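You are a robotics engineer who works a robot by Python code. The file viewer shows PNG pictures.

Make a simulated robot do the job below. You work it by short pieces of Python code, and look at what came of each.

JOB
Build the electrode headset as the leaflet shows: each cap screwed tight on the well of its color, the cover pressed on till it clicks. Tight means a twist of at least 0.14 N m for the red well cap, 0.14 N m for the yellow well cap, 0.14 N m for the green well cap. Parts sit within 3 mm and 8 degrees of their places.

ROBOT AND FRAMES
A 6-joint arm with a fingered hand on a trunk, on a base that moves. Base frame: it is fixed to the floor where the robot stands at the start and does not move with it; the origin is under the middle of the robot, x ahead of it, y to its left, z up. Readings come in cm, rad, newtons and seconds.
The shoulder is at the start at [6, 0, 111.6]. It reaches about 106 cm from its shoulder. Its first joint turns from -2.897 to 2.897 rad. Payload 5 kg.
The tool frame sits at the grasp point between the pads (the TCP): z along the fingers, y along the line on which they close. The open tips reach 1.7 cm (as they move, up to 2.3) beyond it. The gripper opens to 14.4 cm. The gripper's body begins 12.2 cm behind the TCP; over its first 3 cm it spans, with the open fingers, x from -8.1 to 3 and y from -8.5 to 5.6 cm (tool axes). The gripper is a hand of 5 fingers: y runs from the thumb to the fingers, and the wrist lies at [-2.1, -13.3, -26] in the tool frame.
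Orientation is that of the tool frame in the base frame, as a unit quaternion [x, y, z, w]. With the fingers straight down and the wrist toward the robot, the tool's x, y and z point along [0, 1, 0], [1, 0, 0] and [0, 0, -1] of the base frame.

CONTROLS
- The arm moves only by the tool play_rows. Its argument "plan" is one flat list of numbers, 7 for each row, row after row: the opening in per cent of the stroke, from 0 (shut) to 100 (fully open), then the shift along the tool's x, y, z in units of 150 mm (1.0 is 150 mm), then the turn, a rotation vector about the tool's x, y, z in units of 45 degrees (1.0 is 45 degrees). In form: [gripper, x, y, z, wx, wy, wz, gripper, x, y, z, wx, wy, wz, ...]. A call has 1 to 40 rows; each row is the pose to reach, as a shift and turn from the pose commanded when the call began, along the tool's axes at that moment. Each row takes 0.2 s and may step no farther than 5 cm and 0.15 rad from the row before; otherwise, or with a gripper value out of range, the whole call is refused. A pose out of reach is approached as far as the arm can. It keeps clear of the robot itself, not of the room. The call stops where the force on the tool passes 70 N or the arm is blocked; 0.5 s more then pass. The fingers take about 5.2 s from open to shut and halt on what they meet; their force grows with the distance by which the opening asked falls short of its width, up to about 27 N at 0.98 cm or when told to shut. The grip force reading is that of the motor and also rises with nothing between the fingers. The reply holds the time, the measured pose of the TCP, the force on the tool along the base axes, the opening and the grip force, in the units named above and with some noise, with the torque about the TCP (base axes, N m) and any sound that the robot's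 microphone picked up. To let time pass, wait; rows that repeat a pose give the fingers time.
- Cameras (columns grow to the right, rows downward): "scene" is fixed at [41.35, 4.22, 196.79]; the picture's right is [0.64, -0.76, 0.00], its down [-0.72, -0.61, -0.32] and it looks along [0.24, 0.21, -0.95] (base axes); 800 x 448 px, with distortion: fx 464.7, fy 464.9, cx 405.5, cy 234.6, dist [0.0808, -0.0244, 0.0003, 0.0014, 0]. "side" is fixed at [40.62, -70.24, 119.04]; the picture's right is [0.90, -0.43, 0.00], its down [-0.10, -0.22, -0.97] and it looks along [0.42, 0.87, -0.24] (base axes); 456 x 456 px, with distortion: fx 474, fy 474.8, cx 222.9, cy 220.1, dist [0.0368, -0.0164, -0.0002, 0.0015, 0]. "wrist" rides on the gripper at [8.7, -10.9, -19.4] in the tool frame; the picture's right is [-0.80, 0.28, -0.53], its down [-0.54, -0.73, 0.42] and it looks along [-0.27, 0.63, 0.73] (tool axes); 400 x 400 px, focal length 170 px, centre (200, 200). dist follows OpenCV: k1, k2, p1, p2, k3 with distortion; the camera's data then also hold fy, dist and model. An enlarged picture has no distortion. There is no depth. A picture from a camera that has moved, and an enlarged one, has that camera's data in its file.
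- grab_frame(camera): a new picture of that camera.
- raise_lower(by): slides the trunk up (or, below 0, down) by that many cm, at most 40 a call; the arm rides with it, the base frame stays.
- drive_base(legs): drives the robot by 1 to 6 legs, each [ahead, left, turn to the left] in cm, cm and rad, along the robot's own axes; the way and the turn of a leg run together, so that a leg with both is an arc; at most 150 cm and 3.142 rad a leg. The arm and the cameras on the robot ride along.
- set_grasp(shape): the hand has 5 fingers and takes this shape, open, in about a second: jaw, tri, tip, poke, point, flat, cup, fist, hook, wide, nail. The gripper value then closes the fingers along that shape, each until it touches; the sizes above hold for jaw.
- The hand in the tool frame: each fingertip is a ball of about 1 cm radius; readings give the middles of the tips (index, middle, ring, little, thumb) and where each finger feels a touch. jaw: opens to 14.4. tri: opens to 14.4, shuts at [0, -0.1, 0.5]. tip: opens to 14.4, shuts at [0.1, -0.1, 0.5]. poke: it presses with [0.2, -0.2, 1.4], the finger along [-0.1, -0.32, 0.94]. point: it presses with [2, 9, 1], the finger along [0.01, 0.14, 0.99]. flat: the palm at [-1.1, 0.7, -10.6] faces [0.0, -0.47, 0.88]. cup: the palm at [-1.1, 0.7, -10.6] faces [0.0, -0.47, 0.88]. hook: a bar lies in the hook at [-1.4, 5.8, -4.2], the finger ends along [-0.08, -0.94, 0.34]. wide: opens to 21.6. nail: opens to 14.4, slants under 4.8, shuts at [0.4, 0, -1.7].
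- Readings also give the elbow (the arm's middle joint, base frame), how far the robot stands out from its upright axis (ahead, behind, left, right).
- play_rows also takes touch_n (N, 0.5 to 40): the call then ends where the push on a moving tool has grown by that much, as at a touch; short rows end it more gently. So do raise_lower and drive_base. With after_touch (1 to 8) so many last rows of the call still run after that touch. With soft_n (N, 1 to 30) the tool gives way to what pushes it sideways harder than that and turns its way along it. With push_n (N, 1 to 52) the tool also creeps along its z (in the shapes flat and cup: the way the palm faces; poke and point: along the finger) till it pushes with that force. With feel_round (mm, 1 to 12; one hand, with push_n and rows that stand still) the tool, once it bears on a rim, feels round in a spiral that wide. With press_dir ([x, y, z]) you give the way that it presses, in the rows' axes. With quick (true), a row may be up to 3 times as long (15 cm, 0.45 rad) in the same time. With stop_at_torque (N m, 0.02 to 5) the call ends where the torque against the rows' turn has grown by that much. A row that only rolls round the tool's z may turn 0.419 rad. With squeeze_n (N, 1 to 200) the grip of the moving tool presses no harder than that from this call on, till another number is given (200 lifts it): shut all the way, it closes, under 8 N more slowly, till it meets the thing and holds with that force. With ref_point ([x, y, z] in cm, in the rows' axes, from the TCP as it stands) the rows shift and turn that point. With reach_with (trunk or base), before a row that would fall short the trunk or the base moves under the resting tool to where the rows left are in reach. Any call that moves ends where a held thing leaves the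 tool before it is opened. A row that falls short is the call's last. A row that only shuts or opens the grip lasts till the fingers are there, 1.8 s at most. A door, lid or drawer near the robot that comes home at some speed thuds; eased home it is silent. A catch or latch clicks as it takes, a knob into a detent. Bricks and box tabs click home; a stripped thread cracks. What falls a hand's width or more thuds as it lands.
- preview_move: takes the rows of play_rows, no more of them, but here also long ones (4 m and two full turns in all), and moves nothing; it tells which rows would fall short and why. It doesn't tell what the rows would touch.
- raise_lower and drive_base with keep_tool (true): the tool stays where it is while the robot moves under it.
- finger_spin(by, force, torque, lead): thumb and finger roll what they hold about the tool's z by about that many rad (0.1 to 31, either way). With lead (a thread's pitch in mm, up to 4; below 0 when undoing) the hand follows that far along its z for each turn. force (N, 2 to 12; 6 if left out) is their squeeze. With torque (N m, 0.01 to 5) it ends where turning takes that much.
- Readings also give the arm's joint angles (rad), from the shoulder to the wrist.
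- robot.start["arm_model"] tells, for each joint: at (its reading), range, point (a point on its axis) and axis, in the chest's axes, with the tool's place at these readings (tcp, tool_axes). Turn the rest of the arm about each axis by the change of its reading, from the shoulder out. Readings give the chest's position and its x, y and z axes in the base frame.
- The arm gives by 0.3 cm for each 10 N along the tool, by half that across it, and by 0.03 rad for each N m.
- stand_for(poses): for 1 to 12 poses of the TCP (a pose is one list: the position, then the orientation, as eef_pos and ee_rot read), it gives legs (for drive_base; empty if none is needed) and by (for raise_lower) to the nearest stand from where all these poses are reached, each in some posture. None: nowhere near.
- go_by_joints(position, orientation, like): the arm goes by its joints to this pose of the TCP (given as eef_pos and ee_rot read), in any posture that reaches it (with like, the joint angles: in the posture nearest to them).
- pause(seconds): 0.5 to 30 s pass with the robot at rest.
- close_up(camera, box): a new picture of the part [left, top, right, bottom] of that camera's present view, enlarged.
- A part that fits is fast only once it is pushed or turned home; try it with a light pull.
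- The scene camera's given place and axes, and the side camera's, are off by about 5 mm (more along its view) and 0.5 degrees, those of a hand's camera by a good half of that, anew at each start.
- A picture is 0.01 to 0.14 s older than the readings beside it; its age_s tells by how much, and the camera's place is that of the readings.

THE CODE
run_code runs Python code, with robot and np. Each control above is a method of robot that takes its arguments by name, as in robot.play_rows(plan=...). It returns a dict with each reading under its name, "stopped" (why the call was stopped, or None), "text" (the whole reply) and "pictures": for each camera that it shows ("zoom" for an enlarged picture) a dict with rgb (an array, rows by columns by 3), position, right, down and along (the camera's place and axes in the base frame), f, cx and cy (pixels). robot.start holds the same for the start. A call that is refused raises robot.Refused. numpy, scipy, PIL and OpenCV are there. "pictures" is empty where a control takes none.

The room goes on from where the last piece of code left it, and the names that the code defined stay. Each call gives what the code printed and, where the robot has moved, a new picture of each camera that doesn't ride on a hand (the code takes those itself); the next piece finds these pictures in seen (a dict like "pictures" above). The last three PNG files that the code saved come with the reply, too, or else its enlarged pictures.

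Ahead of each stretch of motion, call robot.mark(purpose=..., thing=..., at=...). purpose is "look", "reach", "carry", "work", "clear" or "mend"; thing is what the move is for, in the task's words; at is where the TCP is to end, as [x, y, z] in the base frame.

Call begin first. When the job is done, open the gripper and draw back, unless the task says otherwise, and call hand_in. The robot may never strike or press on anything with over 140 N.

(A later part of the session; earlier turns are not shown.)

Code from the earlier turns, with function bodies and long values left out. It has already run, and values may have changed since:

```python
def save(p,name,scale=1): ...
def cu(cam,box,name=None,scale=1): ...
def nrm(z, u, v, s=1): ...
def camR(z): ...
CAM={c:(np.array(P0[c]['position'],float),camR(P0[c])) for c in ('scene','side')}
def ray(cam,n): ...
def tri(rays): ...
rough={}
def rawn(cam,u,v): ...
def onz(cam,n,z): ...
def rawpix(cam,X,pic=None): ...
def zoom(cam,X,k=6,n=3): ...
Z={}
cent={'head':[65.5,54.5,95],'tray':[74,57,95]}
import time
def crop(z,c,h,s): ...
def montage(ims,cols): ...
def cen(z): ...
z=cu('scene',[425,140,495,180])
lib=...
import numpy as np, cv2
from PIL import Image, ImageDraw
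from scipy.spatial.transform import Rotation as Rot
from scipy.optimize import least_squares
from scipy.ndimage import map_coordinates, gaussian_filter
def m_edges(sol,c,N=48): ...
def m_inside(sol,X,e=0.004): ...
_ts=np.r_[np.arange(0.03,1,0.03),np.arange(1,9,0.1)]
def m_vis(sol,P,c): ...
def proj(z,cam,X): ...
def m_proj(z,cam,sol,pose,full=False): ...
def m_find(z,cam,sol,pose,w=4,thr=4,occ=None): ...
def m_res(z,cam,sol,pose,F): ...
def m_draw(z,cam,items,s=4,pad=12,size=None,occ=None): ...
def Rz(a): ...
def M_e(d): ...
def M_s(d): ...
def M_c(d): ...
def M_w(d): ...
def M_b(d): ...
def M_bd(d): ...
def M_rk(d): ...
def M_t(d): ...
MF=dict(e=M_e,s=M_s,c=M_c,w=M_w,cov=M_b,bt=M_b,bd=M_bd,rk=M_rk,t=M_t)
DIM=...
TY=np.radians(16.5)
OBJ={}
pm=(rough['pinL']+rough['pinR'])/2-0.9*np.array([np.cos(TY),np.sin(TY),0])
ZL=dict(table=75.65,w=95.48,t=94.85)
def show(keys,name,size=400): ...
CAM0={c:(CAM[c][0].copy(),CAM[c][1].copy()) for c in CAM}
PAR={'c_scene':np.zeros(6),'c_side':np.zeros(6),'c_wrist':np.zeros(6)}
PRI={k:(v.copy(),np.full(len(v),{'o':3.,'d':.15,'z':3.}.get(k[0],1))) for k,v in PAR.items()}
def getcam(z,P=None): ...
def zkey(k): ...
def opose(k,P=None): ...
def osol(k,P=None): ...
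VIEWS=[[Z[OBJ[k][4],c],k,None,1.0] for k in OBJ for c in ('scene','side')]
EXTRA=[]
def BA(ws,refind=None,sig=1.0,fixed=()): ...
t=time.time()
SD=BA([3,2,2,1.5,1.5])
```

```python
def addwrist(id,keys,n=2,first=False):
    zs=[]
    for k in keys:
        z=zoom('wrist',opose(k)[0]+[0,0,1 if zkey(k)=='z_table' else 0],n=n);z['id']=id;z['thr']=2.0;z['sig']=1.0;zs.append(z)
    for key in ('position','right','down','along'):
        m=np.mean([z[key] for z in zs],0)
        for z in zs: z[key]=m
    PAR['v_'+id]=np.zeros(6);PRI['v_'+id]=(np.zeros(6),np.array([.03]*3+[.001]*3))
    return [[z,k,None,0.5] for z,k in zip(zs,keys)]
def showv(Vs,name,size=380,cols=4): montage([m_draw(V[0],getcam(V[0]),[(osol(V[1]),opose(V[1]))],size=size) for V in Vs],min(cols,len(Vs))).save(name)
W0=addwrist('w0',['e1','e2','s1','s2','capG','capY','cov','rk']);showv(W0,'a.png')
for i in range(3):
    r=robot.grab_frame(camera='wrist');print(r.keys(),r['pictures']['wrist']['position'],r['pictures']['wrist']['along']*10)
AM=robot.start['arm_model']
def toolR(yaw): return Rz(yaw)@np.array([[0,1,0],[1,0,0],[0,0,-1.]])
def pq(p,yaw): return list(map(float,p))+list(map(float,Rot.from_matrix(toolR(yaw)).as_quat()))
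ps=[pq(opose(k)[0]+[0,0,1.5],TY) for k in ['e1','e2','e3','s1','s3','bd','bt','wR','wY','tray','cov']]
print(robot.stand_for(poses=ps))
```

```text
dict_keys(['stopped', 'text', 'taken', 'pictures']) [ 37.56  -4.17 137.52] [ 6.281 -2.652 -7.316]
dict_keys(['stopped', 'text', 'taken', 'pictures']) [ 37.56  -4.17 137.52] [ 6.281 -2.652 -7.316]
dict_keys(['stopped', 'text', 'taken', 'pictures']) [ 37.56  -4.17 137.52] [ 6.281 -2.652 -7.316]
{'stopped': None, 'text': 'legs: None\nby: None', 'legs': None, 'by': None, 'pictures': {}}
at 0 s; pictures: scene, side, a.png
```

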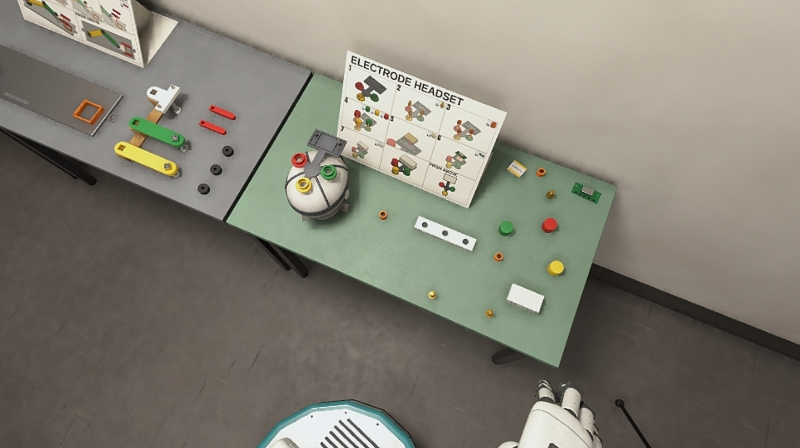

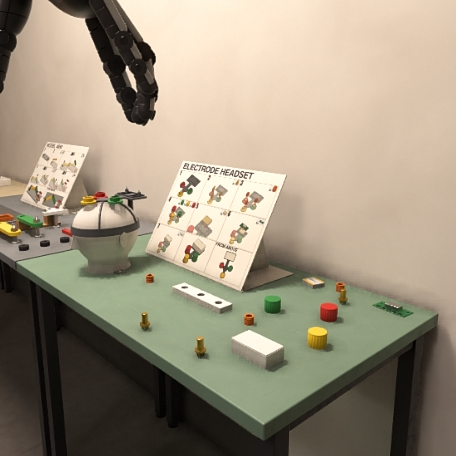

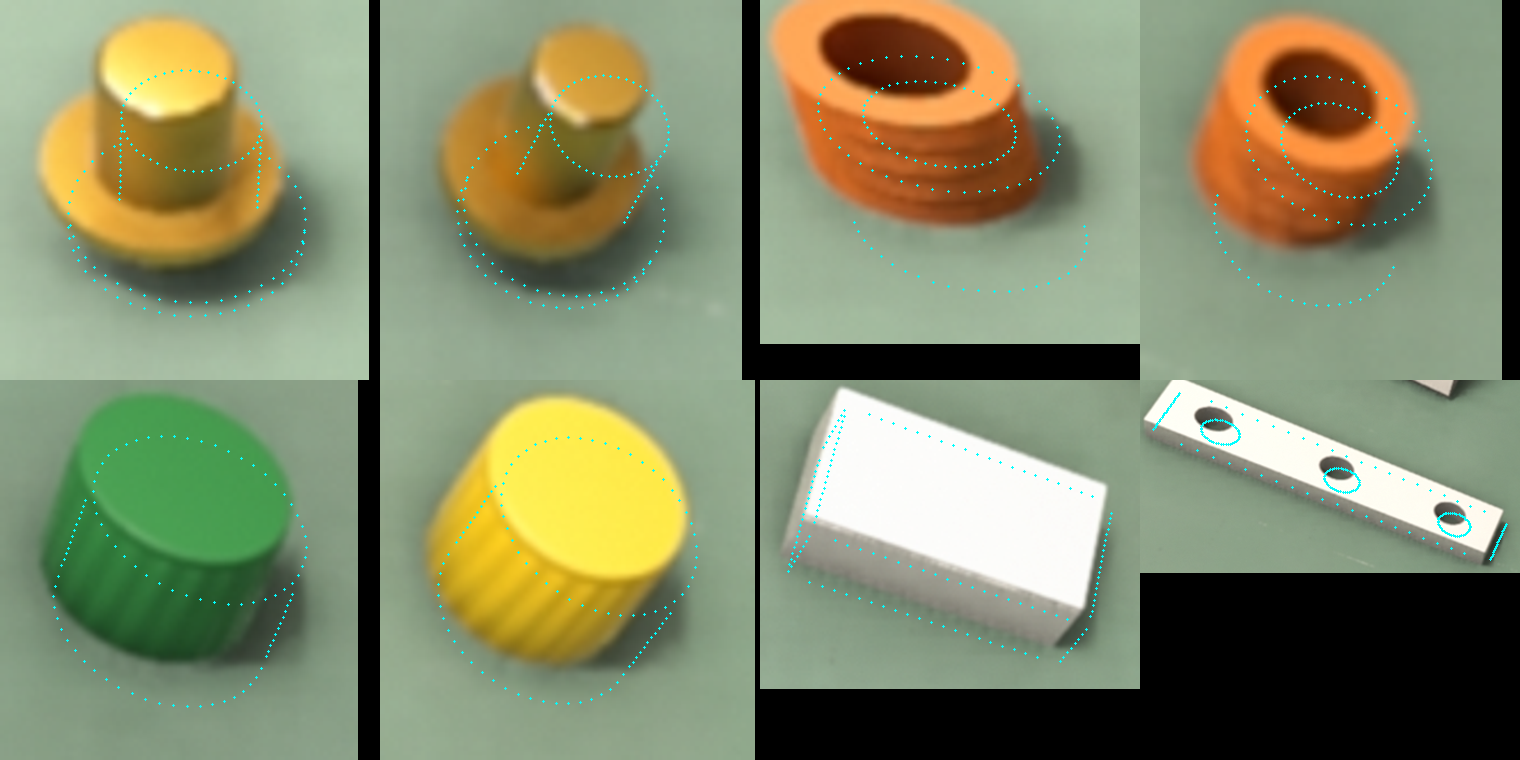

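```python
def coarse(z,cam,sol,pose,R=20,occ=None):
    uv,n,vis,W=m_proj(z,cam,sol,pose,True)
    if occ is not None: vis&=~occ(W,cam[0])
    uv,n=uv[vis],n[vis]
    I=gaussian_filter(z['rgb'].astype(float),(1.2,1.2,0));gy,gx=np.gradient(I,axis=(0,1));H,Wd=I.shape[:2]
    sh=np.array([(a,b) for a in range(-R,R+1) for b in range(-R,R+1)])
    u=np.clip(np.round(uv[None,:,0]+sh[:,0,None]).astype(int),0,Wd-1);v=np.clip(np.round(uv[None,:,1]+sh[:,1,None]).astype(int),0,H-1)
    g=np.linalg.norm(gx[v,u]*n[None,:,0,None]+gy[v,u]*n[None,:,1,None],axis=2)
    return sh[np.sqrt(g).sum(1).argmax()]
def cfind(z,cam,sol,pose,R=20,w=3,occ=None):
    s=coarse(z,cam,sol,pose,R,occ);z2=dict(z);z2['cx']=z['cx']+s[0];z2['cy']=z['cy']+s[1]
    return m_find(z2,cam,sol,pose,w,z.get('thr',4),occ),s
def addviews(Vs,R=20):
    for V in Vs:
        V[2],s=cfind(V[0],getcam(V[0]),osol(V[1]),opose(V[1]),R);print(V[1],s,end='; ')
    VIEWS.extend(Vs);BA([40,8,3],refind=[]);return BA([2,1.5],refind=Vs)
SD=addviews(W0)
for k in PAR:
    if k[0] in 'czv' or k in('o_e1','o_wG'): print(k,PAR[k],SD[k])
showv(W0,'a.png')
AX=np.array(AM['axis']);PT=np.array(AM['point']);Q0=np.array(AM['at']);RG=np.array(AM['range']);JI=[0,1,3,4,5,6]
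TA=np.array(AM['tool_axes']).T
def fk(q,pts=False):
    R=np.eye(3);t=np.zeros(3);L=[]
    for i in JI:
        L.append(R@PT[i]+t)
        Ri=cv2.Rodrigues(AX[i]/np.linalg.norm(AX[i])*(q[i]-Q0[i]))[0];t=R@(PT[i]-Ri@PT[i])+t;R=R@Ri
    p=R@np.array(AM['tcp'])+t
    return (p,R@TA,L) if pts else (p,R@TA)
def ik(p,R,chest,q0=None):
    cp,cR=chest;pl=cR.T@(np.array(p)-cp);Rl=cR.T@R;q=np.array(Q0 if q0 is None else q0,float)
    def f(x):
        q[JI]=x;a,b=fk(q);return np.r_[a-pl,30*cv2.Rodrigues(b@Rl.T)[0].ravel()]
    s=least_squares(f,np.clip(q[JI],RG[JI,0]+1e-3,RG[JI,1]-1e-3),bounds=(RG[JI,0],RG[JI,1]));q[JI]=s.x
    return q.copy(),float(np.linalg.norm(s.fun))
U=np.array([np.cos(TY),np.sin(TY),0]);Vv=np.array([-np.sin(TY),np.cos(TY),0])
for k in OBJ: print(k,round(opose(k)[0]@U,1),round(opose(k)[0]@Vv,1),end=' | ')
print()
for (u,v,zc) in [(26,0,111.5),(26,0,100),(26,-5,100)]:
    ch=(U*u+Vv*v+[0,0,zc],Rz(TY));print(u,v,zc)
    for k in ['e1','e2','e3','s1','s3','bd','bt','wR','wY','wG','tray','cov']:
        q,e=ik(opose(k)[0]+[0,0,1.5],toolR(TY),ch);print(' ',k,q[JI],round(e,2))
```

```text
e1 [ -5 -10]; e2 [-3 -9]; s1 [-10 -15]; s2 [ -4 -10]; capG [ -3 -10]; capY [-3 -8]; cov [-3 -8]; rk [ -5 -12]; c_scene [ 0.194 -0.075 -0.661 -0.001 -0.002 -0.003] [0.197 0.199 0.322 0.001 0.001 0.002]
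c_side [-0.016  0.089  0.21   0.006 -0.002  0.003] [0.23  0.227 0.291 0.    0.003 0.001]
c_wrist [-0.062  0.005  0.01  -0.006  0.004 -0.004] [0.167 0.164 0.228 0.002 0.002 0.002]
o_e1 [63.963 14.181  0.   ] [0.207 0.203 3.   ]
o_wG [67.717 50.908  0.   ] [0.263 0.287 3.   ]
z_table [76.407] [0.291]
z_w [96.243] [0.245]
z_t [95.639] [0.247]
v_w0 [-0.001  0.     0.    -0.     0.    -0.   ] [0.03  0.03  0.03  0.001 0.001 0.001]
e1 65.4 -4.6 | e2 66.9 -19.8 | e3 104.5 -23.6 | s1 80.4 16.5 | s2 82.0 -16.8 | s3 110.2 -19.0 | capR 95.7 -26.2 | capY 85.0 -31.4 | capG 90.2 -15.8 | wR 79.4 37.5 | wY 73.9 33.6 | wG 79.4 29.6 | cov 74.1 -26.7 | bd 109.6 -32.6 | bt 108.6 -12.5 | rk 82.3 -1.3 | tray 86.2 33.6 | 
26 0 111.5
  e1 [ 0.349  0.363  2.566 -0.6   -0.419  0.472] 5.72
  e2 [ 0.795  0.388  2.508  1.887  0.581 -2.922] 0.0
  e3 [ 0.41   0.968  1.332  0.713  0.39  -1.216] 0.0
  s1 [-0.388  0.485  2.3    0.852 -0.393 -0.309] 0.0
  s3 [ 0.315  1.07   1.136 -2.484 -0.422  2.472] 0.0
  bd [ 0.495  1.243  0.802  0.374  0.674 -1.053] 0.0
  bt [ 0.227  0.979  1.311  0.488  0.297 -0.806] 0.0
  wR [-0.805  0.28   1.912 -1.009  0.74   1.21 ] 0.0
  wY [-0.833  0.116  2.127 -1.059  0.72   1.305] 0.0
  wG [-0.679  0.147  2.088 -0.996  0.619  1.176] 0.0
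  tray [-0.655  0.349  1.832 -0.932  0.647  1.069] 0.0
  cov [ 0.786  0.524  2.217  1.626  0.519 -2.584] 0.0
26 0 100
  e1 [ 0.328 -0.105  2.566  0.722  0.331 -1.163] 5.91
  e2 [ 0.795  0.006  2.528  1.184  0.532 -2.111] 0.0
  e3 [ 0.41   0.782  1.348  0.419  0.545 -0.981] 0.0
  s1 [-0.388  0.174  2.317  1.816 -0.269 -1.37 ] 0.0
  s3 [ 0.315  0.892  1.154  0.243  0.588 -0.753] 0.0
  bd [ 0.495  1.073  0.828  0.239  0.824 -0.978] 0.0
  bt [ 0.227  0.794  1.327  0.227  0.474 -0.624] 0.0
  wR [-0.805  0.156  1.771 -0.883  0.978  0.881] 0.0
  wY [-0.833 -0.025  1.98  -0.905  0.969  0.935] 0.0
  wG [-0.679  0.009  1.942 -0.817  0.874  0.796] 0.0
  tray [-0.655  0.227  1.696 -0.793  0.888  0.742] 0.0
  cov [ 0.786  0.234  2.233  1.057  0.55  -1.971] 0.0
26 -5 100
  e1 [ 0.088 -0.122  2.566  0.215  0.25  -0.422] 6.64
  e2 [ 0.669 -0.042  2.566  1.165  0.467 -1.954] 1.44
  e3 [ 0.337  0.733  1.434  0.406  0.471 -0.882] 0.0
  s1 [-0.504  0.221  2.252 -1.386  0.354  1.609] 0.0
  s3 [ 0.244  0.849  1.23   0.204  0.526 -0.636] 0.0
  bd [ 0.433  0.979  0.997  0.268  0.714 -0.917] 0.0
  bt [ 0.151  0.768  1.373  0.143  0.43  -0.465] 0.0
  wR [-0.871  0.257  1.641 -0.911  1.049  0.904] 0.0
  wY [-0.905  0.079  1.863 -0.936  1.031  0.977] 0.0
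  wG [-0.761  0.099  1.839 -0.862  0.938  0.857] 0.0
  tray [-0.728  0.315  1.579 -0.832  0.961  0.78 ] 0.0
  cov [ 0.691  0.16   2.336  1.169  0.475 -1.97 ] 0.0
at 0 s; pictures: a.png
```

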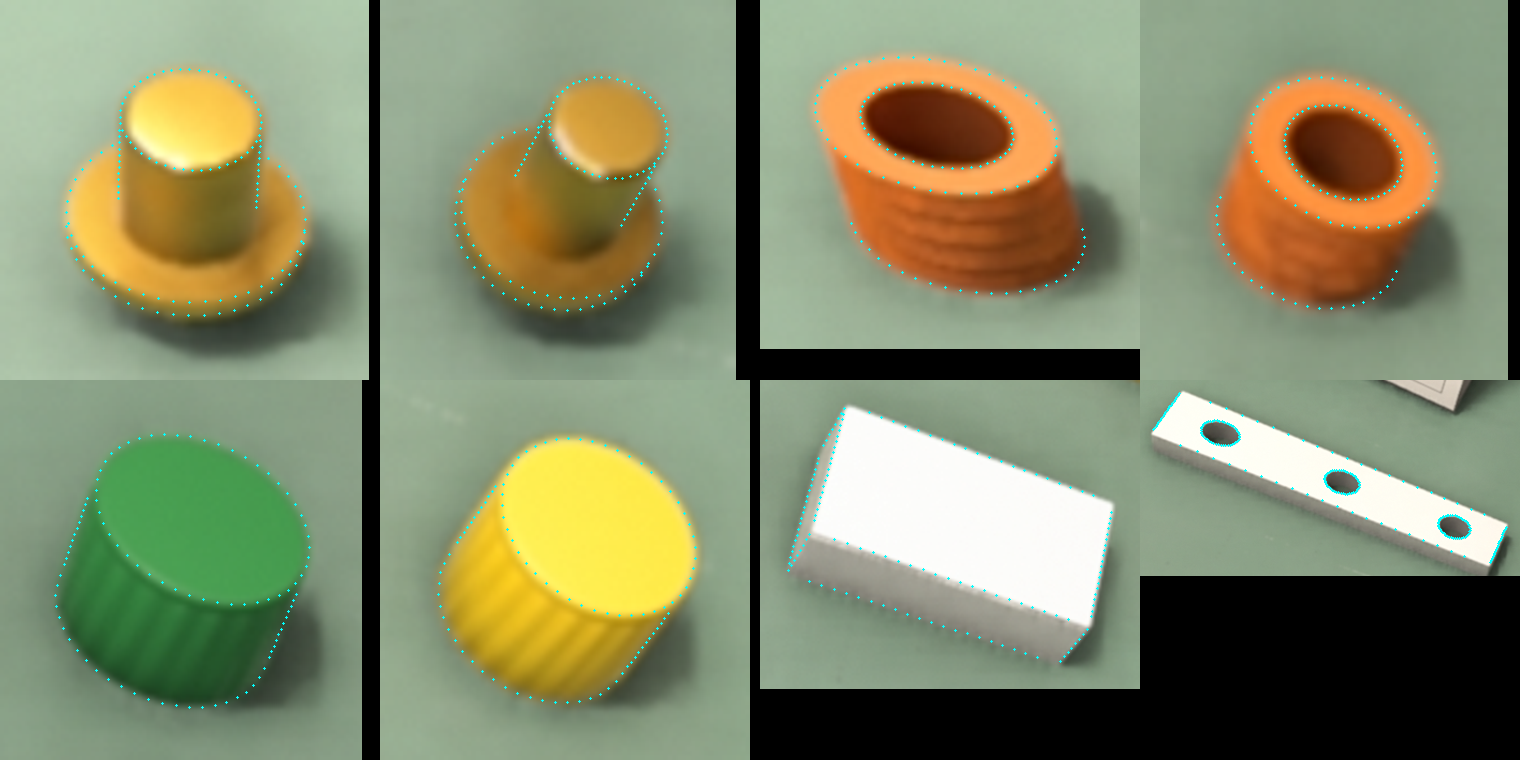

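```python
print('wall foot',[ (lambda X:(round(X@U,1),round(X@Vv,1)))(onz('scene',rawn('scene',*uv),0)) for uv in [(592,278),(798,358)]])
for nm,a,b in (('TL',(348,51),(183,161)),('TR',(507,112),(287,175)),('BR',(469,208),(241,292))):
    X,e=tri([ray('scene',rawn('scene',*a)),ray('side',rawn('side',*b))]);print(nm,X@U,X@Vv,X[2],e)
tasks=[('e1',0,1.5),('e1',0,12),('e2',-15,1.5),('e3',-10,1.5),('s1',10,1),('s3',-10,1),('bd',-4.7,1),('bd',-4.7,12),('bt',-17,1),('wR',15,1),('wY',15,1),('tray',0,1),('tray',0,8),('cov',0,2)]
for (u,v,zc) in [(21,0,92),(21,-2,86),(19,-2,90),(22,3,88)]:
    ch=(U*u+Vv*v+[0,0,zc],Rz(TY));print(u,v,zc)
    for k,y,h in tasks:
        q,e=ik(opose(k)[0]+[0,0,h],toolR(TY+np.radians(y)),ch);print(' ',k,h,q[JI],round(e,2))
```

```text
wall foot [(np.float64(115.8), np.float64(-62.0)), (np.float64(117.0), np.float64(-143.0))]
TL 107.49336431698487 37.07756844029208 102.71343480704171 [0.11923722524014167, 0.11923722524015386]
TR 107.13280373812862 -4.464314413221752 102.69719188750487 [0.021538669698247512, 0.02153866969823607]
BR 92.10188998425963 -4.389935640805125 76.70808761491864 [0.1661387583741997, 0.166138758374206]
21 0 92
  e1 1.5 [ 0.26  -0.326  2.566  0.404  0.382 -0.787] 0.84
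  e1 12 [ 0.26  -0.513  2.433  0.09   0.709 -0.619] 0.0
  e2 1.5 [ 0.608 -0.153  2.43   0.611  0.371 -1.053] 0.0
  e3 1.5 [ 0.35   0.802  1.106  0.005  0.701 -0.476] 0.0
  s1 1 [-0.288  0.128  2.136 -0.357  0.283  0.298] 0.0
  s3 1 [ 0.263  0.969  0.829 -0.131  0.817 -0.347] 0.0
  bd 1 [ 0.452  1.315  0.205 -0.067  1.185 -0.762] 0.66
  bd 12 [ 0.452  1.18   0.205 -0.121  1.297 -0.761] 2.34
  bt 1 [ 0.155  0.84   1.054 -0.333  0.711  0.052] 0.0
  wR 1 [-0.675  0.181  1.554 -0.591  0.969  0.308] 0.0
  wY 1 [-0.682 -0.009  1.777 -0.596  0.936  0.342] 0.0
  tray 1 [-0.601  0.31   1.401 -0.732  1.08   0.486] 0.0
  tray 8 [-0.601  0.319  1.219 -0.75   1.273  0.34 ] 0.0
  cov 2 [ 0.706  0.159  2.068  0.669  0.644 -1.516] 0.0
21 -2 86
  e1 1.5 [ 0.184 -0.477  2.524  0.107  0.544 -0.507] 0.0
  e1 12 [ 0.184 -0.563  2.316 -0.071  0.882 -0.497] 0.0
  e2 1.5 [ 0.555 -0.29   2.384  0.272  0.528 -0.74 ] 0.0
  e3 1.5 [ 0.322  0.737  1.066 -0.076  0.817 -0.437] 0.0
  s1 1 [-0.333  0.055  2.055 -0.363  0.466  0.234] 0.0
  s3 1 [ 0.236  0.921  0.767 -0.199  0.945 -0.335] 0.0
  bd 1 [ 0.428  1.237  0.205 -0.119  1.265 -0.74 ] 0.85
  bd 12 [ 0.428  1.106  0.205 -0.163  1.358 -0.74 ] 3.11
  bt 1 [ 0.126  0.79   0.991 -0.376  0.847  0.031] 0.0
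  wR 1 [-0.704  0.22   1.359 -0.63   1.159  0.222] 0.0
  wY 1 [-0.715  0.022  1.596 -0.632  1.118  0.263] 0.0
  tray 1 [-0.63   0.353  1.196 -0.767  1.274  0.375] 0.0
  tray 8 [-0.63   0.409  0.944 -0.818  1.502  0.21 ] 0.0
  cov 2 [ 0.67   0.043  2.042  0.486  0.741 -1.331] 0.0
19 -2 90
  e1 1.5 [ 0.171 -0.341  2.535  0.23   0.377 -0.542] 0.0
  e1 12 [ 0.171 -0.478  2.359 -0.014  0.731 -0.468] 0.0
  e2 1.5 [ 0.523 -0.173  2.391  0.4    0.384 -0.781] 0.0
  e3 1.5 [ 0.313  0.832  1.005 -0.067  0.776 -0.419] 0.0
  s1 1 [-0.318  0.158  2.04  -0.375  0.364  0.293] 0.0
  s3 1 [ 0.23   1.04   0.654 -0.202  0.937 -0.324] 0.0
  bd 1 [ 0.417  1.294  0.205 -0.088  1.174 -0.713] 1.58
  bd 12 [ 0.417  1.162  0.205 -0.138  1.279 -0.714] 3.43
  bt 1 [ 0.122  0.892  0.914 -0.376  0.819  0.05 ] 0.0
  wR 1 [-0.68   0.262  1.403 -0.6    1.052  0.26 ] 0.0
  wY 1 [-0.688  0.066  1.644 -0.602  1.003  0.303] 0.0
  tray 1 [-0.609  0.397  1.232 -0.743  1.175  0.424] 0.0
  tray 8 [-0.609  0.429  1.015 -0.777  1.386  0.27 ] 0.0
  cov 2 [ 0.643  0.137  2.039  0.59   0.643 -1.379] 0.0
22 3 88
  e1 1.5 [ 0.382 -0.43   2.545  0.378  0.546 -0.919] 0.0
  e1 12 [ 0.382 -0.541  2.351  0.106  0.873 -0.79 ] 0.0
  e2 1.5 [ 0.7   -0.195  2.355  0.48   0.53  -1.058] 0.0
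  e3 1.5 [ 0.397  0.779  1.046 -0.002  0.807 -0.55 ] 0.0
  s1 1 [-0.225  0.02   2.15  -0.19   0.38   0.033] 0.0
  s3 1 [ 0.307  0.945  0.774 -0.129  0.915 -0.428] 0.0
  bd 1 [ 0.492  1.267  0.205 -0.063  1.231 -0.807] 1.49
  bd 12 [ 0.492  1.135  0.205 -0.112  1.329 -0.802] 3.53
  bt 1 [ 0.2    0.794  1.033 -0.297  0.783 -0.053] 0.0
  wR 1 [-0.639  0.102  1.553 -0.569  1.048  0.208] 0.0
  wY 1 [-0.641 -0.089  1.764 -0.568  1.026  0.224] 0.0
  tray 1 [-0.565  0.234  1.405 -0.711  1.143  0.39 ] 0.0
  tray 8 [-0.565  0.26   1.2   -0.742  1.347  0.245] 0.0
  cov 2 [ 0.77   0.135  1.987  0.543  0.775 -1.487] 0.0
at 0 s; pictures: none, as the robot has not moved
```

```python
S={}
def upd(r,pr=True):
    if 'eef_pos' in r:
        S.update(r);S['p']=np.array(r['eef_pos'],float);S['R']=Rot.from_quat(r['ee_rot']).as_matrix()
    if pr=='full': print(r['text'])
    elif pr:
        skip=('joint angles','elbow','trunk','robot x','stands','chest','shape','pictures')
        print(' | '.join(l for l in r['text'].split('\n') if not l.startswith(skip)))
    return r
def chest(): return np.array(S['chest position'],float),np.array(S['chest axes'],float).T
def mark(p,t,at): robot.mark(purpose=p,thing=t,at=[round(float(a),2) for a in at])
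mark('reach','electrode',opose('e1')[0]+[0,0,3])
tg=U*17;th=TY;A=np.array([[np.sin(th),-(1-np.cos(th))],[1-np.cos(th),np.sin(th)]])/th;al=np.linalg.solve(A,tg[:2])
upd(robot.drive_base(legs=[[float(al[0]),float(al[1]),float(th)]]),'full')
upd(robot.raise_lower(by=-23))
upd(robot.set_grasp(shape='tip'),'full')
save(robot.grab_frame(camera='wrist')['pictures']['wrist'],'a.png',2)
```

```text
clock: 1.8
eef_pos: [66.31, 6.16, 118.24]
ee_rot: [0.598, 0.801, -0.001, 0.0]
ft_force: [0.3, -0.2, -0.6]
wrist_torque: [0.02, 0.02, -0.03]
grip_width: 14.37
gripper_force: 0.0
shape: jaw
fingertips: [[0.87, 8.09, 0.48], [-1.58, 8.22, 0.61], [-3.91, 8.21, 0.01], [-6.07, 7.98, -2.68], [-0.02, -8.23, 0.36]]
joint angles: [0.478, -0.347, 0.0, 2.058, 0.094, 1.023, -0.908]
elbow: [13.58, 7.9, 146.32]
trunk travel left (down, up): [-52.5, 6.5]
robot x, y, heading: [16.04, 4.98, 0.287]
stands out: [59.3, 31.9, 31.9, 31.9]
chest position: [16.27, 4.82, 111.55]
chest axes: [[0.9582, 0.2862, -0.0004], [-0.2862, 0.9582, -0.0002], [0.0003, 0.0003, 1.0]]
clock: 5.2 | eef_pos: [66.26, 6.29, 95.19] | ee_rot: [0.598, 0.801, 0.0, 0.001] | ft_force: [-0.1, 0.1, -0.3] | wrist_torque: [-0.01, -0.02, -0.01] | grip_width: 14.37 | gripper_force: 0.0 | fingertips: [[0.87, 8.09, 0.48], [-1.58, 8.22, 0.61], [-3.91, 8.21, 0.01], [-6.07, 7.98, -2.68], [-0.02, -8.23, 0.36]]
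clock: 6.0
eef_pos: [66.25, 6.29, 95.18]
ee_rot: [0.598, 0.801, -0.001, 0.001]
ft_force: [-0.3, -0.8, 0.5]
wrist_torque: [0.02, 0.01, -0.02]
grip_width: 14.0
gripper_force: 0.1
shape: tip
fingertips: [[0.16, 7.58, 0.59], [-1.21, -0.47, -6.08], [-3.61, -1.09, -7.19], [-5.13, -1.32, -8.0], [-0.02, -8.23, 0.36]]
joint angles: [0.476, -0.349, 0.0, 2.059, 0.093, 1.023, -0.906]
elbow: [13.63, 8.06, 123.22]
trunk travel left (down, up): [-29.5, 29.5]
robot x, y, heading: [16.05, 4.98, 0.287]
stands out: [57.3, 31.9, 31.9, 31.9]
chest position: [16.09, 4.76, 88.59]
chest axes: [[0.9583, 0.2859, -0.0002], [-0.2859, 0.9583, -0.0002], [0.0001, 0.0002, 1.0]]
at 6 s; pictures: scene, side, a.png
```

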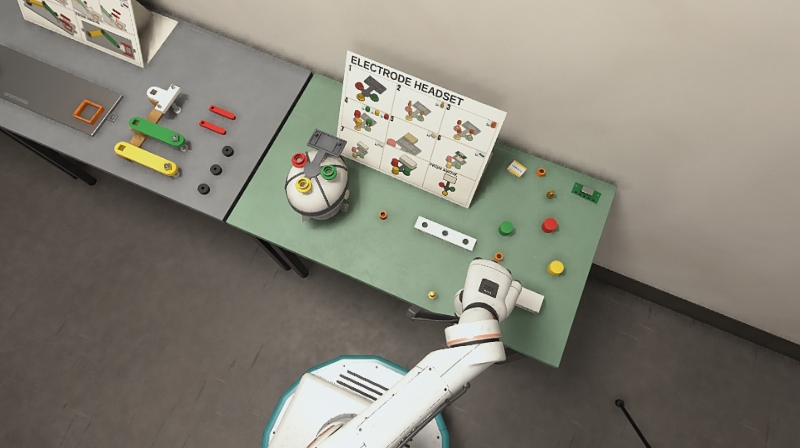

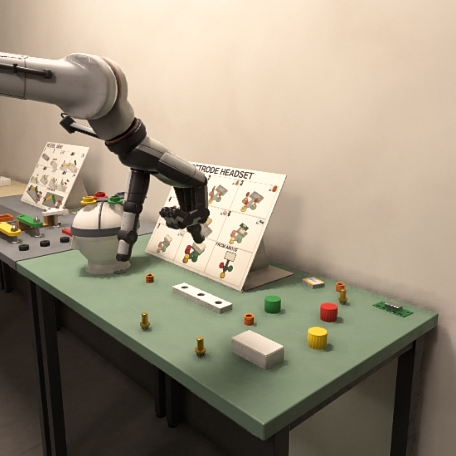

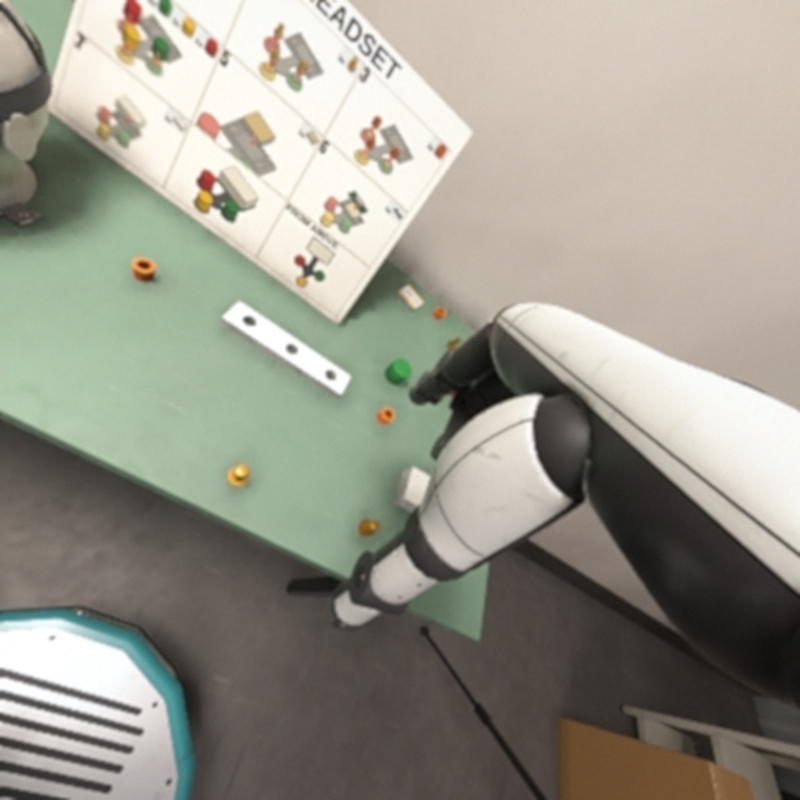

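```python
print(S['ee_rot'],S['eef_pos'])
W1=addwrist('w1',['e1','e2','s1','s2','capG','bt','s3','rk']);SD=addviews(W1)
def rep(extra=()):
    print()
    for k in PAR:
        if k[0] in 'cz' or k in extra: print(k,PAR[k]*([1,1,1,1e3,1e3,1e3] if k[0]=='c' else 1),SD[k][:3])
    for k in [k for k in PAR if k[0]=='v'][-5:]: print(k,PAR[k]*[1,1,1,1e3,1e3,1e3])
rep(('o_e1','o_wG'))
def yawof(R): return np.arctan2(R[1,1],R[0,1])
def plan_path(pts,Rg=None,g0=None,g1=None,vmax=4.2,acc=1.2,wmax=0.12,blend=6,p0=None,R0=None,gspan=(0,1),nmin=1,rspan=(0,1)):
    p0=S['p'] if p0 is None else p0;R0=S['R'] if R0 is None else R0
    Rg=R0 if Rg is None else Rg
    g0=S['g'] if g0 is None else g0;g1=g0 if g1 is None else g1
    W=[p0]+[np.array(p,float) for p in pts];C=[W[0]]
    for i in range(1,len(W)-1):
        a,b,c=W[i-1],W[i],W[i+1];la,lc=np.linalg.norm(a-b),np.linalg.norm(c-b)
        A=b+(a-b)/la*min(blend,la*.5);B=b+(c-b)/lc*min(blend,lc*.5)
        for t in np.linspace(0,1,12): C.append((1-t)**2*A+2*t*(1-t)*b+t*t*B)
    C.append(W[-1]);C=np.array(C);s=np.r_[0,np.cumsum(np.linalg.norm(np.diff(C,axis=0),axis=1)+1e-9)];L=s[-1]
    rv=Rot.from_matrix(R0.T@Rg).as_rotvec();ang=np.linalg.norm(rv)/(rspan[1]-rspan[0])
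    Le=max(L,ang/wmax*vmax);n=nmin
    while True:
        i=np.arange(n);v=np.minimum(vmax,acc*np.minimum(i+.7,n-i-.3))
        if v.sum()>=Le: break
        n+=1
    f=np.cumsum(v)/v.sum();rows=[];poses=[]
    for j,a in enumerate(f):
        p=np.array([np.interp(a*L,s,C[:,k]) for k in range(3)]);b=np.clip((a-rspan[0])/(rspan[1]-rspan[0]),0,1)
        g=g0+(g1-g0)*np.clip(((j+1)/n-gspan[0])/(gspan[1]-gspan[0]),0,1)
        rows.append([g,*(R0.T@(p-p0)/15),*(rv*b/(np.pi/4))]);poses.append((p,R0@Rot.from_rotvec(rv*b).as_matrix()))
    return np.array(rows),poses
def check(poses):
    q=np.array(S['joint angles']);Q=[];E=[]
    for p,R in poses:
        q,e=ik(p,R,chest(),q);Q.append(q[JI]);E.append(e)
    Q=np.array(Q);print('rows',len(Q),'err',round(max(E),2),'qmin',Q.min(0),'qmax',Q.max(0),'step',round(np.abs(np.diff(np.vstack([np.array(S['joint angles'])[JI],Q]),axis=0)).max(),2));return max(E)
def play(rows,pr=True,**kw):
    r=robot.play_rows(plan=[float(x) for x in np.ravel(rows)],**kw);S['g']=float(np.array(rows)[-1][0]);return upd(r,pr)
def go(pts,Rg=None,g1=None,kw={},**k):
    rows,poses=plan_path(pts,Rg,g1=g1,**k)
    if len(rows)>4: assert check(poses)<0.3
    return play(rows,**kw)
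S['g']=100.
def G(cm): return cm/14.4*100
e=opose('e1')[0]
mark('reach','electrode',e+[0,0,3.1])
r=go([e+[0,0,10],e+[0,0,6.0]],toolR(TY),G(3.2),gspan=(0,0.01),nmin=16)
print(r['pictures'].keys())
save(robot.grab_frame(camera='wrist')['pictures']['wrist'],'a.png',2)
save(zoom('side',S['p']+[0,0,0],k=4,n=1),'b.png',2)
```

```text
[0.598, 0.801, -0.001, 0.001] [66.25, 6.29, 95.18]
e1 [ 9 -5]; e2 [ 5 -4]; s1 [11  0]; s2 [ 4 -2]; capG [ 4 -1]; bt [4 0]; s3 [3 1]; rk [ 6 -1]; 
c_scene [ 0.17  -0.396 -0.841 -1.212 -0.417  1.08 ] [0.167 0.159 0.229]
c_side [-0.063  0.136  0.091  5.86   1.595  3.396] [0.222 0.203 0.223]
c_wrist [-0.206 -0.093 -0.003 -6.42   5.467 -1.501] [0.154 0.145 0.204]
o_e1 [64.286 14.329  0.   ] [0.161 0.161 3.   ]
o_wG [68.196 51.185  0.   ] [0.182 0.164 3.   ]
z_table [76.216] [0.222]
z_w [96.128] [0.211]
z_t [95.522] [0.212]
v_w0 [ 0.008 -0.008  0.015 -0.625  1.164  0.403]
v_w1 [-0.013  0.006 -0.015  0.224 -0.822 -0.497]
rows 16 err 0.0 qmin [ 0.222 -0.381  2.068  0.079  0.562 -0.892] qmax [ 0.467 -0.337  2.377  0.143  1.008 -0.561] step 0.04
clock: 9.8 | eef_pos: [64.2, 14.27, 82.12] | ee_rot: [0.598, 0.802, -0.001, 0.0] | ft_force: [-0.6, -0.9, 0.6] | wrist_torque: [-0.03, 0.0, 0.0] | grip_width: 3.22 | gripper_force: 0.0 | fingertips: [[0.32, 2.61, 0.59], [-1.45, -0.44, -6.67], [-3.44, -1.01, -7.85], [-5.07, -1.2, -8.77], [0.0, -2.64, 0.4]] | joints allow a turn about the tool's z of: [0.0, 0.0]
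dict_keys([])
at 10 s; pictures: scene, side, a.png, b.png
```

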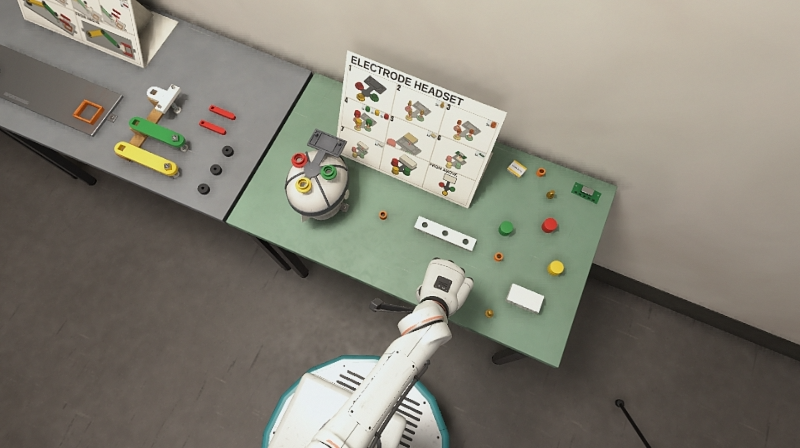

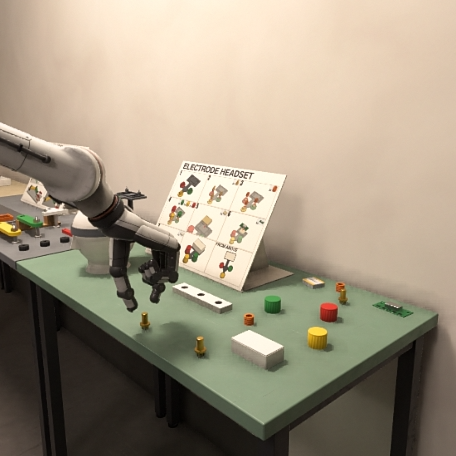

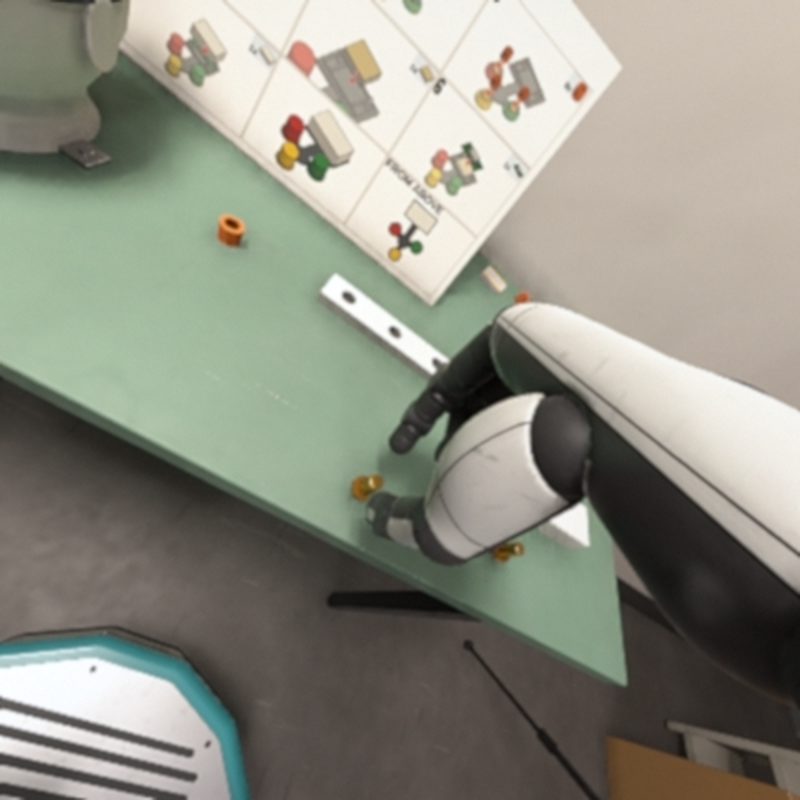

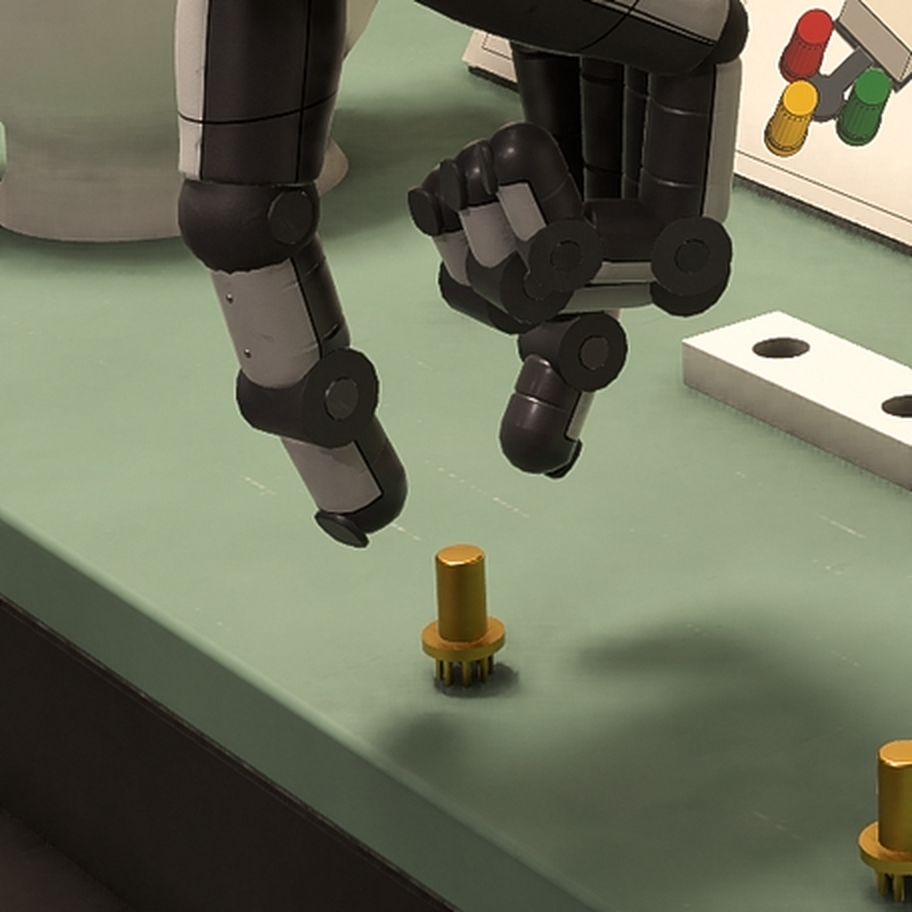

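```python
W2=addwrist('w2',['e1','s1','bt']);SD=addviews(W2);rep(('o_e1','o_wG'));showv(W2,'a.png')
def tips(): 
    f=np.array(S['fingertips']);return S['p']+f[[0,4]]@S['R'].T
def drawtips(z,s=3,r=1.0):
    cam=getcam(z);im=Image.fromarray(z['rgb']).resize((z['rgb'].shape[1]*s,z['rgb'].shape[0]*s),Image.BICUBIC);d=ImageDraw.Draw(im)
    for X in tips():
        v=X-cam[0];v/=np.linalg.norm(v);a=np.cross(v,[0,0,1]);a/=np.linalg.norm(a);b=np.cross(v,a);t=np.linspace(0,2*np.pi,40)[:,None]
        for u,w in proj(z,cam,np.vstack([X,X+r*(a*np.cos(t)+b*np.sin(t))])):
            x,y=(u+.5)*s-.5,(w+.5)*s-.5;d.ellipse([x-1,y-1,x+1,y+1],fill=(0,255,255))
    return im
zs=zoom('side',S['p']);zw=zoom('wrist',S['p']-[0,0,1],n=2)
drawtips(zs).crop((300,400,1100,1100)).save('b.png');drawtips(zw).crop((200,200,1000,1000)).save('c.png')
for z in (W0[0][0],W1[0][0],W2[0][0]): print(z['position'],z['right']*10,z['along']*10)
print(S['R'].T@(zw['position']-S['p']),S['R'].T@camR(zw))
```

```text
e1 [-2 -1]; s1 [-3 -2]; bt [ 0 -2]; 
c_scene [ 0.186 -0.382 -0.895 -1.035 -1.065  0.307] [0.165 0.158 0.217]
c_side [-0.008  0.162  0.087  5.925  0.725  3.215] [0.208 0.199 0.206]
c_wrist [-0.194 -0.097  0.002 -6.454  4.442 -2.023] [0.151 0.144 0.202]
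o_e1 [64.27  14.373  0.   ] [0.155 0.158 3.   ]
o_wG [68.153 51.261  0.   ] [0.17  0.159 3.   ]
z_table [76.172] [0.213]
z_w [96.098] [0.207]
z_t [95.491] [0.207]
v_w0 [ 0.012 -0.008  0.011 -0.329  1.379  0.251]
v_w1 [-0.04   0.006 -0.023  0.734 -0.71  -0.551]
v_w2 [ 0.024 -0.     0.012 -0.809 -0.392  0.174]
[ 37.56  -4.17 137.52] [ 2.843 -7.969  5.33 ] [ 6.281 -2.652 -7.316]
[ 53.35  11.56 114.7 ] [ 4.973 -6.83   5.351] [ 6.775 -0.796 -7.312]
[ 51.28  19.64 101.61] [ 4.991 -6.819  5.347] [ 6.779 -0.771 -7.312]
[  8.81  -10.882 -19.483] [[-0.797 -0.543 -0.266]
 [ 0.283 -0.724  0.629]
 [-0.534  0.426  0.73 ]]
at 10 s; pictures: a.png, b.png, c.png
```

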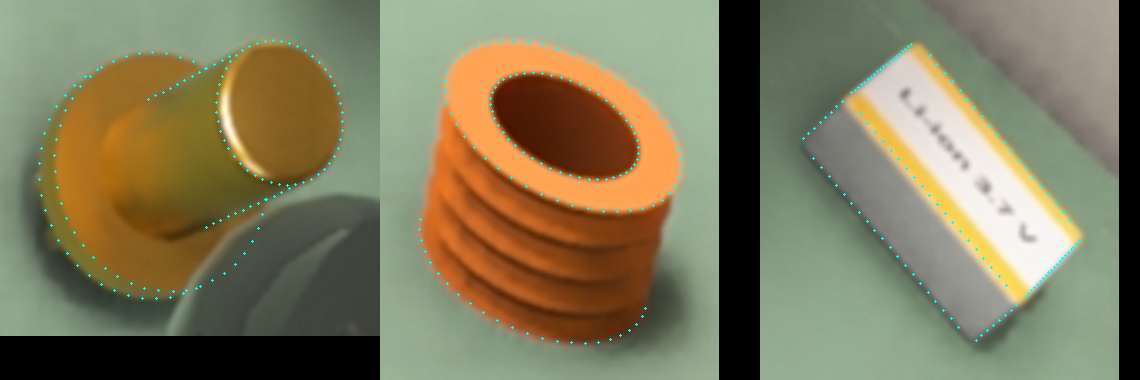

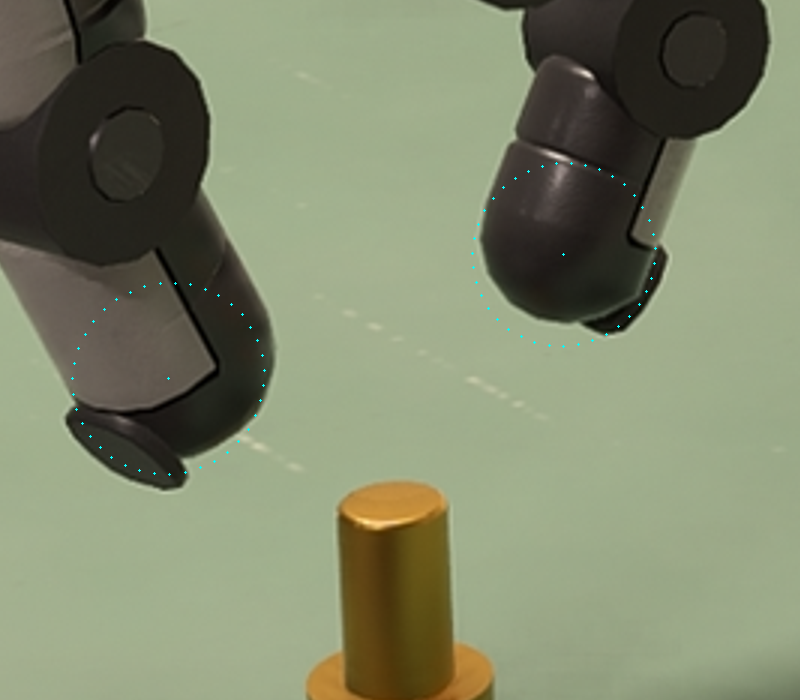

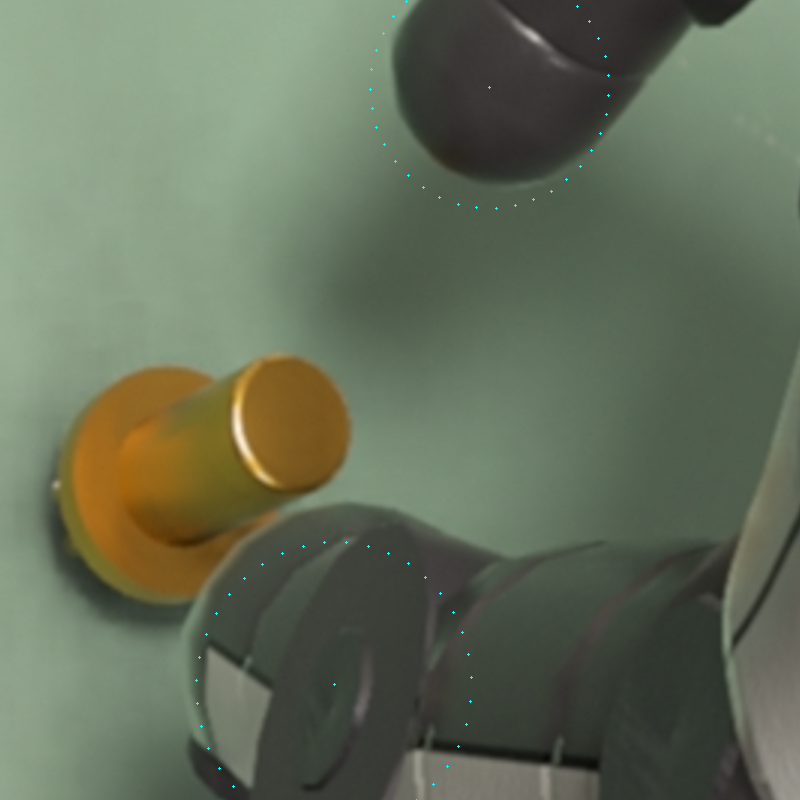

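```python
MT=np.array([8.7,-10.9,-19.4]);MR=Rot.from_matrix([toolR(0).T@camR(W0[0][0]),S['R'].T@camR(zw)]).mean().as_matrix()
def toolfromcam(z,corr=True):
    p,R=np.array(z['position'],float),camR(z)
    if corr and 'id' in z: d=PAR['v_'+z['id']];p=p+R@d[:3];R=R@Rot.from_rotvec(d[3:]).as_matrix()
    Rt=R@MR.T;return p-Rt@MT,Rt
def fitball(z,X,angs,r=0.92):
    cam=getcam(z);I=gaussian_filter(z['rgb'].astype(float),(.8,.8,0));X=X.copy()
    v=X-cam[0];v/=np.linalg.norm(v);a=np.cross(cam[1][:,1],v);a/=np.linalg.norm(a);b=np.cross(v,a);t=np.radians(angs)[:,None];D=a*np.cos(t)+b*np.sin(t)
    for w in (.22,.1,.06):
        s=np.linspace(-w,w,45);uv=proj(z,cam,(X+D[:,None]*(r+s)[None,:,None]).reshape(-1,3)).reshape(len(D),-1,2)
        pr=np.stack([map_coordinates(I[...,k],[uv[...,1],uv[...,0]],order=3) for k in range(3)],-1).mean(2)
        off=s[np.gradient(pr,axis=1).argmax(1)]
        x=least_squares(lambda x:np.r_[x[0]*np.cos(t[:,0])+x[1]*np.sin(t[:,0])+x[2]-off,2*(r+x[2]-.92)],np.zeros(3),loss='soft_l1',f_scale=.02).x
        X+=x[0]*a+x[1]*b;r+=x[2]
    return proj(z,cam,X)[0],r
zw['id']='w2'
X=tips()[0]+[0,0,.17]
us,r1=fitball(zs,X,np.arange(85,200,4));uw,r2=fitball(zw,X,np.arange(50,205,4));print(r1,r2)
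ft=np.array(S['fingertips'])[0]
def mk_tip(zw,zs,uw,us,ft):
    def f():
        p,R=toolfromcam(zw);X=p+R@ft
        return np.r_[proj(zw,getcam(zw),X)[0]-uw,proj(zs,getcam(zs),X)[0]-us]/0.7
    return (f,['c_wrist','c_side','v_'+zw['id']])
EXTRA.append(mk_tip(zw,zs,uw,us,ft))
for k in PAR:
    if k[0]=='v': PRI[k]=(np.zeros(6),np.array([.05]*3+[.0012]*3))
SD=BA([1.5,1.5],refind=[]);rep(('o_e1','o_wG'));print(EXTRA[0][0]())
p,R=toolfromcam(zw);print(p,S['p'],R.T@(opose('e1')[0]-p))
```

```text
0.9258702014359104 0.931889503860877

c_scene [ 0.123 -0.328 -0.73  -1.083 -1.175 -0.348] [0.1   0.103 0.147]
c_side [-0.027  0.27   0.185  5.888  0.082  3.053] [0.15  0.047 0.12 ]
c_wrist [-0.311 -0.038  0.07  -5.976  4.061 -2.42 ] [0.028 0.037 0.046]
o_e1 [64.215 14.418  0.   ] [0.042 0.042 3.   ]
o_wG [68.071 51.29   0.   ] [0.091 0.078 3.   ]
z_table [76.059] [0.05]
z_w [95.976] [0.041]
z_t [95.37] [0.042]
v_w0 [ 0.019 -0.017  0.021 -0.569  1.429  0.087]
v_w1 [-0.055  0.004 -0.03   0.714 -0.401 -0.627]
v_w2 [ 0.029  0.008  0.006 -0.669 -0.48   0.298]
[-0.536  0.441  0.608 -0.54 ]
[64.196 14.341 82.211] [64.2  14.27 82.12] [0.077 0.05  6.151]
at 10 s; pictures: none, as the robot has not moved
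```

```python
def campose():
    z=robot.grab_frame(camera='wrist')['pictures']['wrist'];return toolfromcam(z,False)
def sync():
    p,R=campose();print('cam-read',p-S['p'],Rot.from_matrix(S['R'].T@R).as_rotvec()*1e3)
    S['p']=0.65*p+0.35*S['p'];S['R']=Rot.from_matrix([R,S['R']]).mean([.7,.3]).as_matrix()
def gripR(yaw,w): return toolR(yaw)@Rot.from_rotvec([-np.arctan(0.18/(w+2)),0,0]).as_matrix()
PIN=np.array([0.13,0.02,0.5])
sync()
Rg=gripR(TY,1.17);pg=opose('e1')[0]+[0,0,2.68]-Rg@PIN
mark('reach','electrode',pg)
go([pg],Rg,G(2.5),vmax=1.2,acc=.6)
sync();print(S['p']-pg)
zs=zoom('side',S['p'],n=1);zw=zoom('wrist',S['p']-[0,0,1],n=1)
drawtips(zs).crop((300,400,1100,1100)).save('b.png');drawtips(zw).crop((200,200,1000,1000)).save('c.png')
```

```text
cam-read [-0.001  0.1    0.095] [-0.658 -0.52   0.423]
rows 5 err 0.0 qmin [ 0.223 -0.339  2.389  0.157  0.398 -0.715] qmax [ 0.235 -0.331  2.472  0.358  0.545 -0.582] step 0.06
clock: 11.2 | eef_pos: [64.16, 14.24, 79.31] | ee_rot: [0.596, 0.802, 0.023, 0.017] | ft_force: [-0.8, -1.0, 0.2] | wrist_torque: [0.02, -0.02, 0.0] | grip_width: 2.99 | gripper_force: 8.1 | fingertips: [[0.69, 1.76, 0.36], [-1.68, -0.5, -6.93], [-3.55, -0.84, -8.02], [-5.15, -1.11, -8.99], [0.08, -1.51, 0.18]] | joints allow a turn about the tool's z of: [0.0, 0.0]
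cam-read [ 0.088  0.057 -0.134] [ 2.96  -0.948  0.795]
[ 0.012 -0.002 -0.014]
at 11 s; pictures: scene, side, b.png, c.png
```

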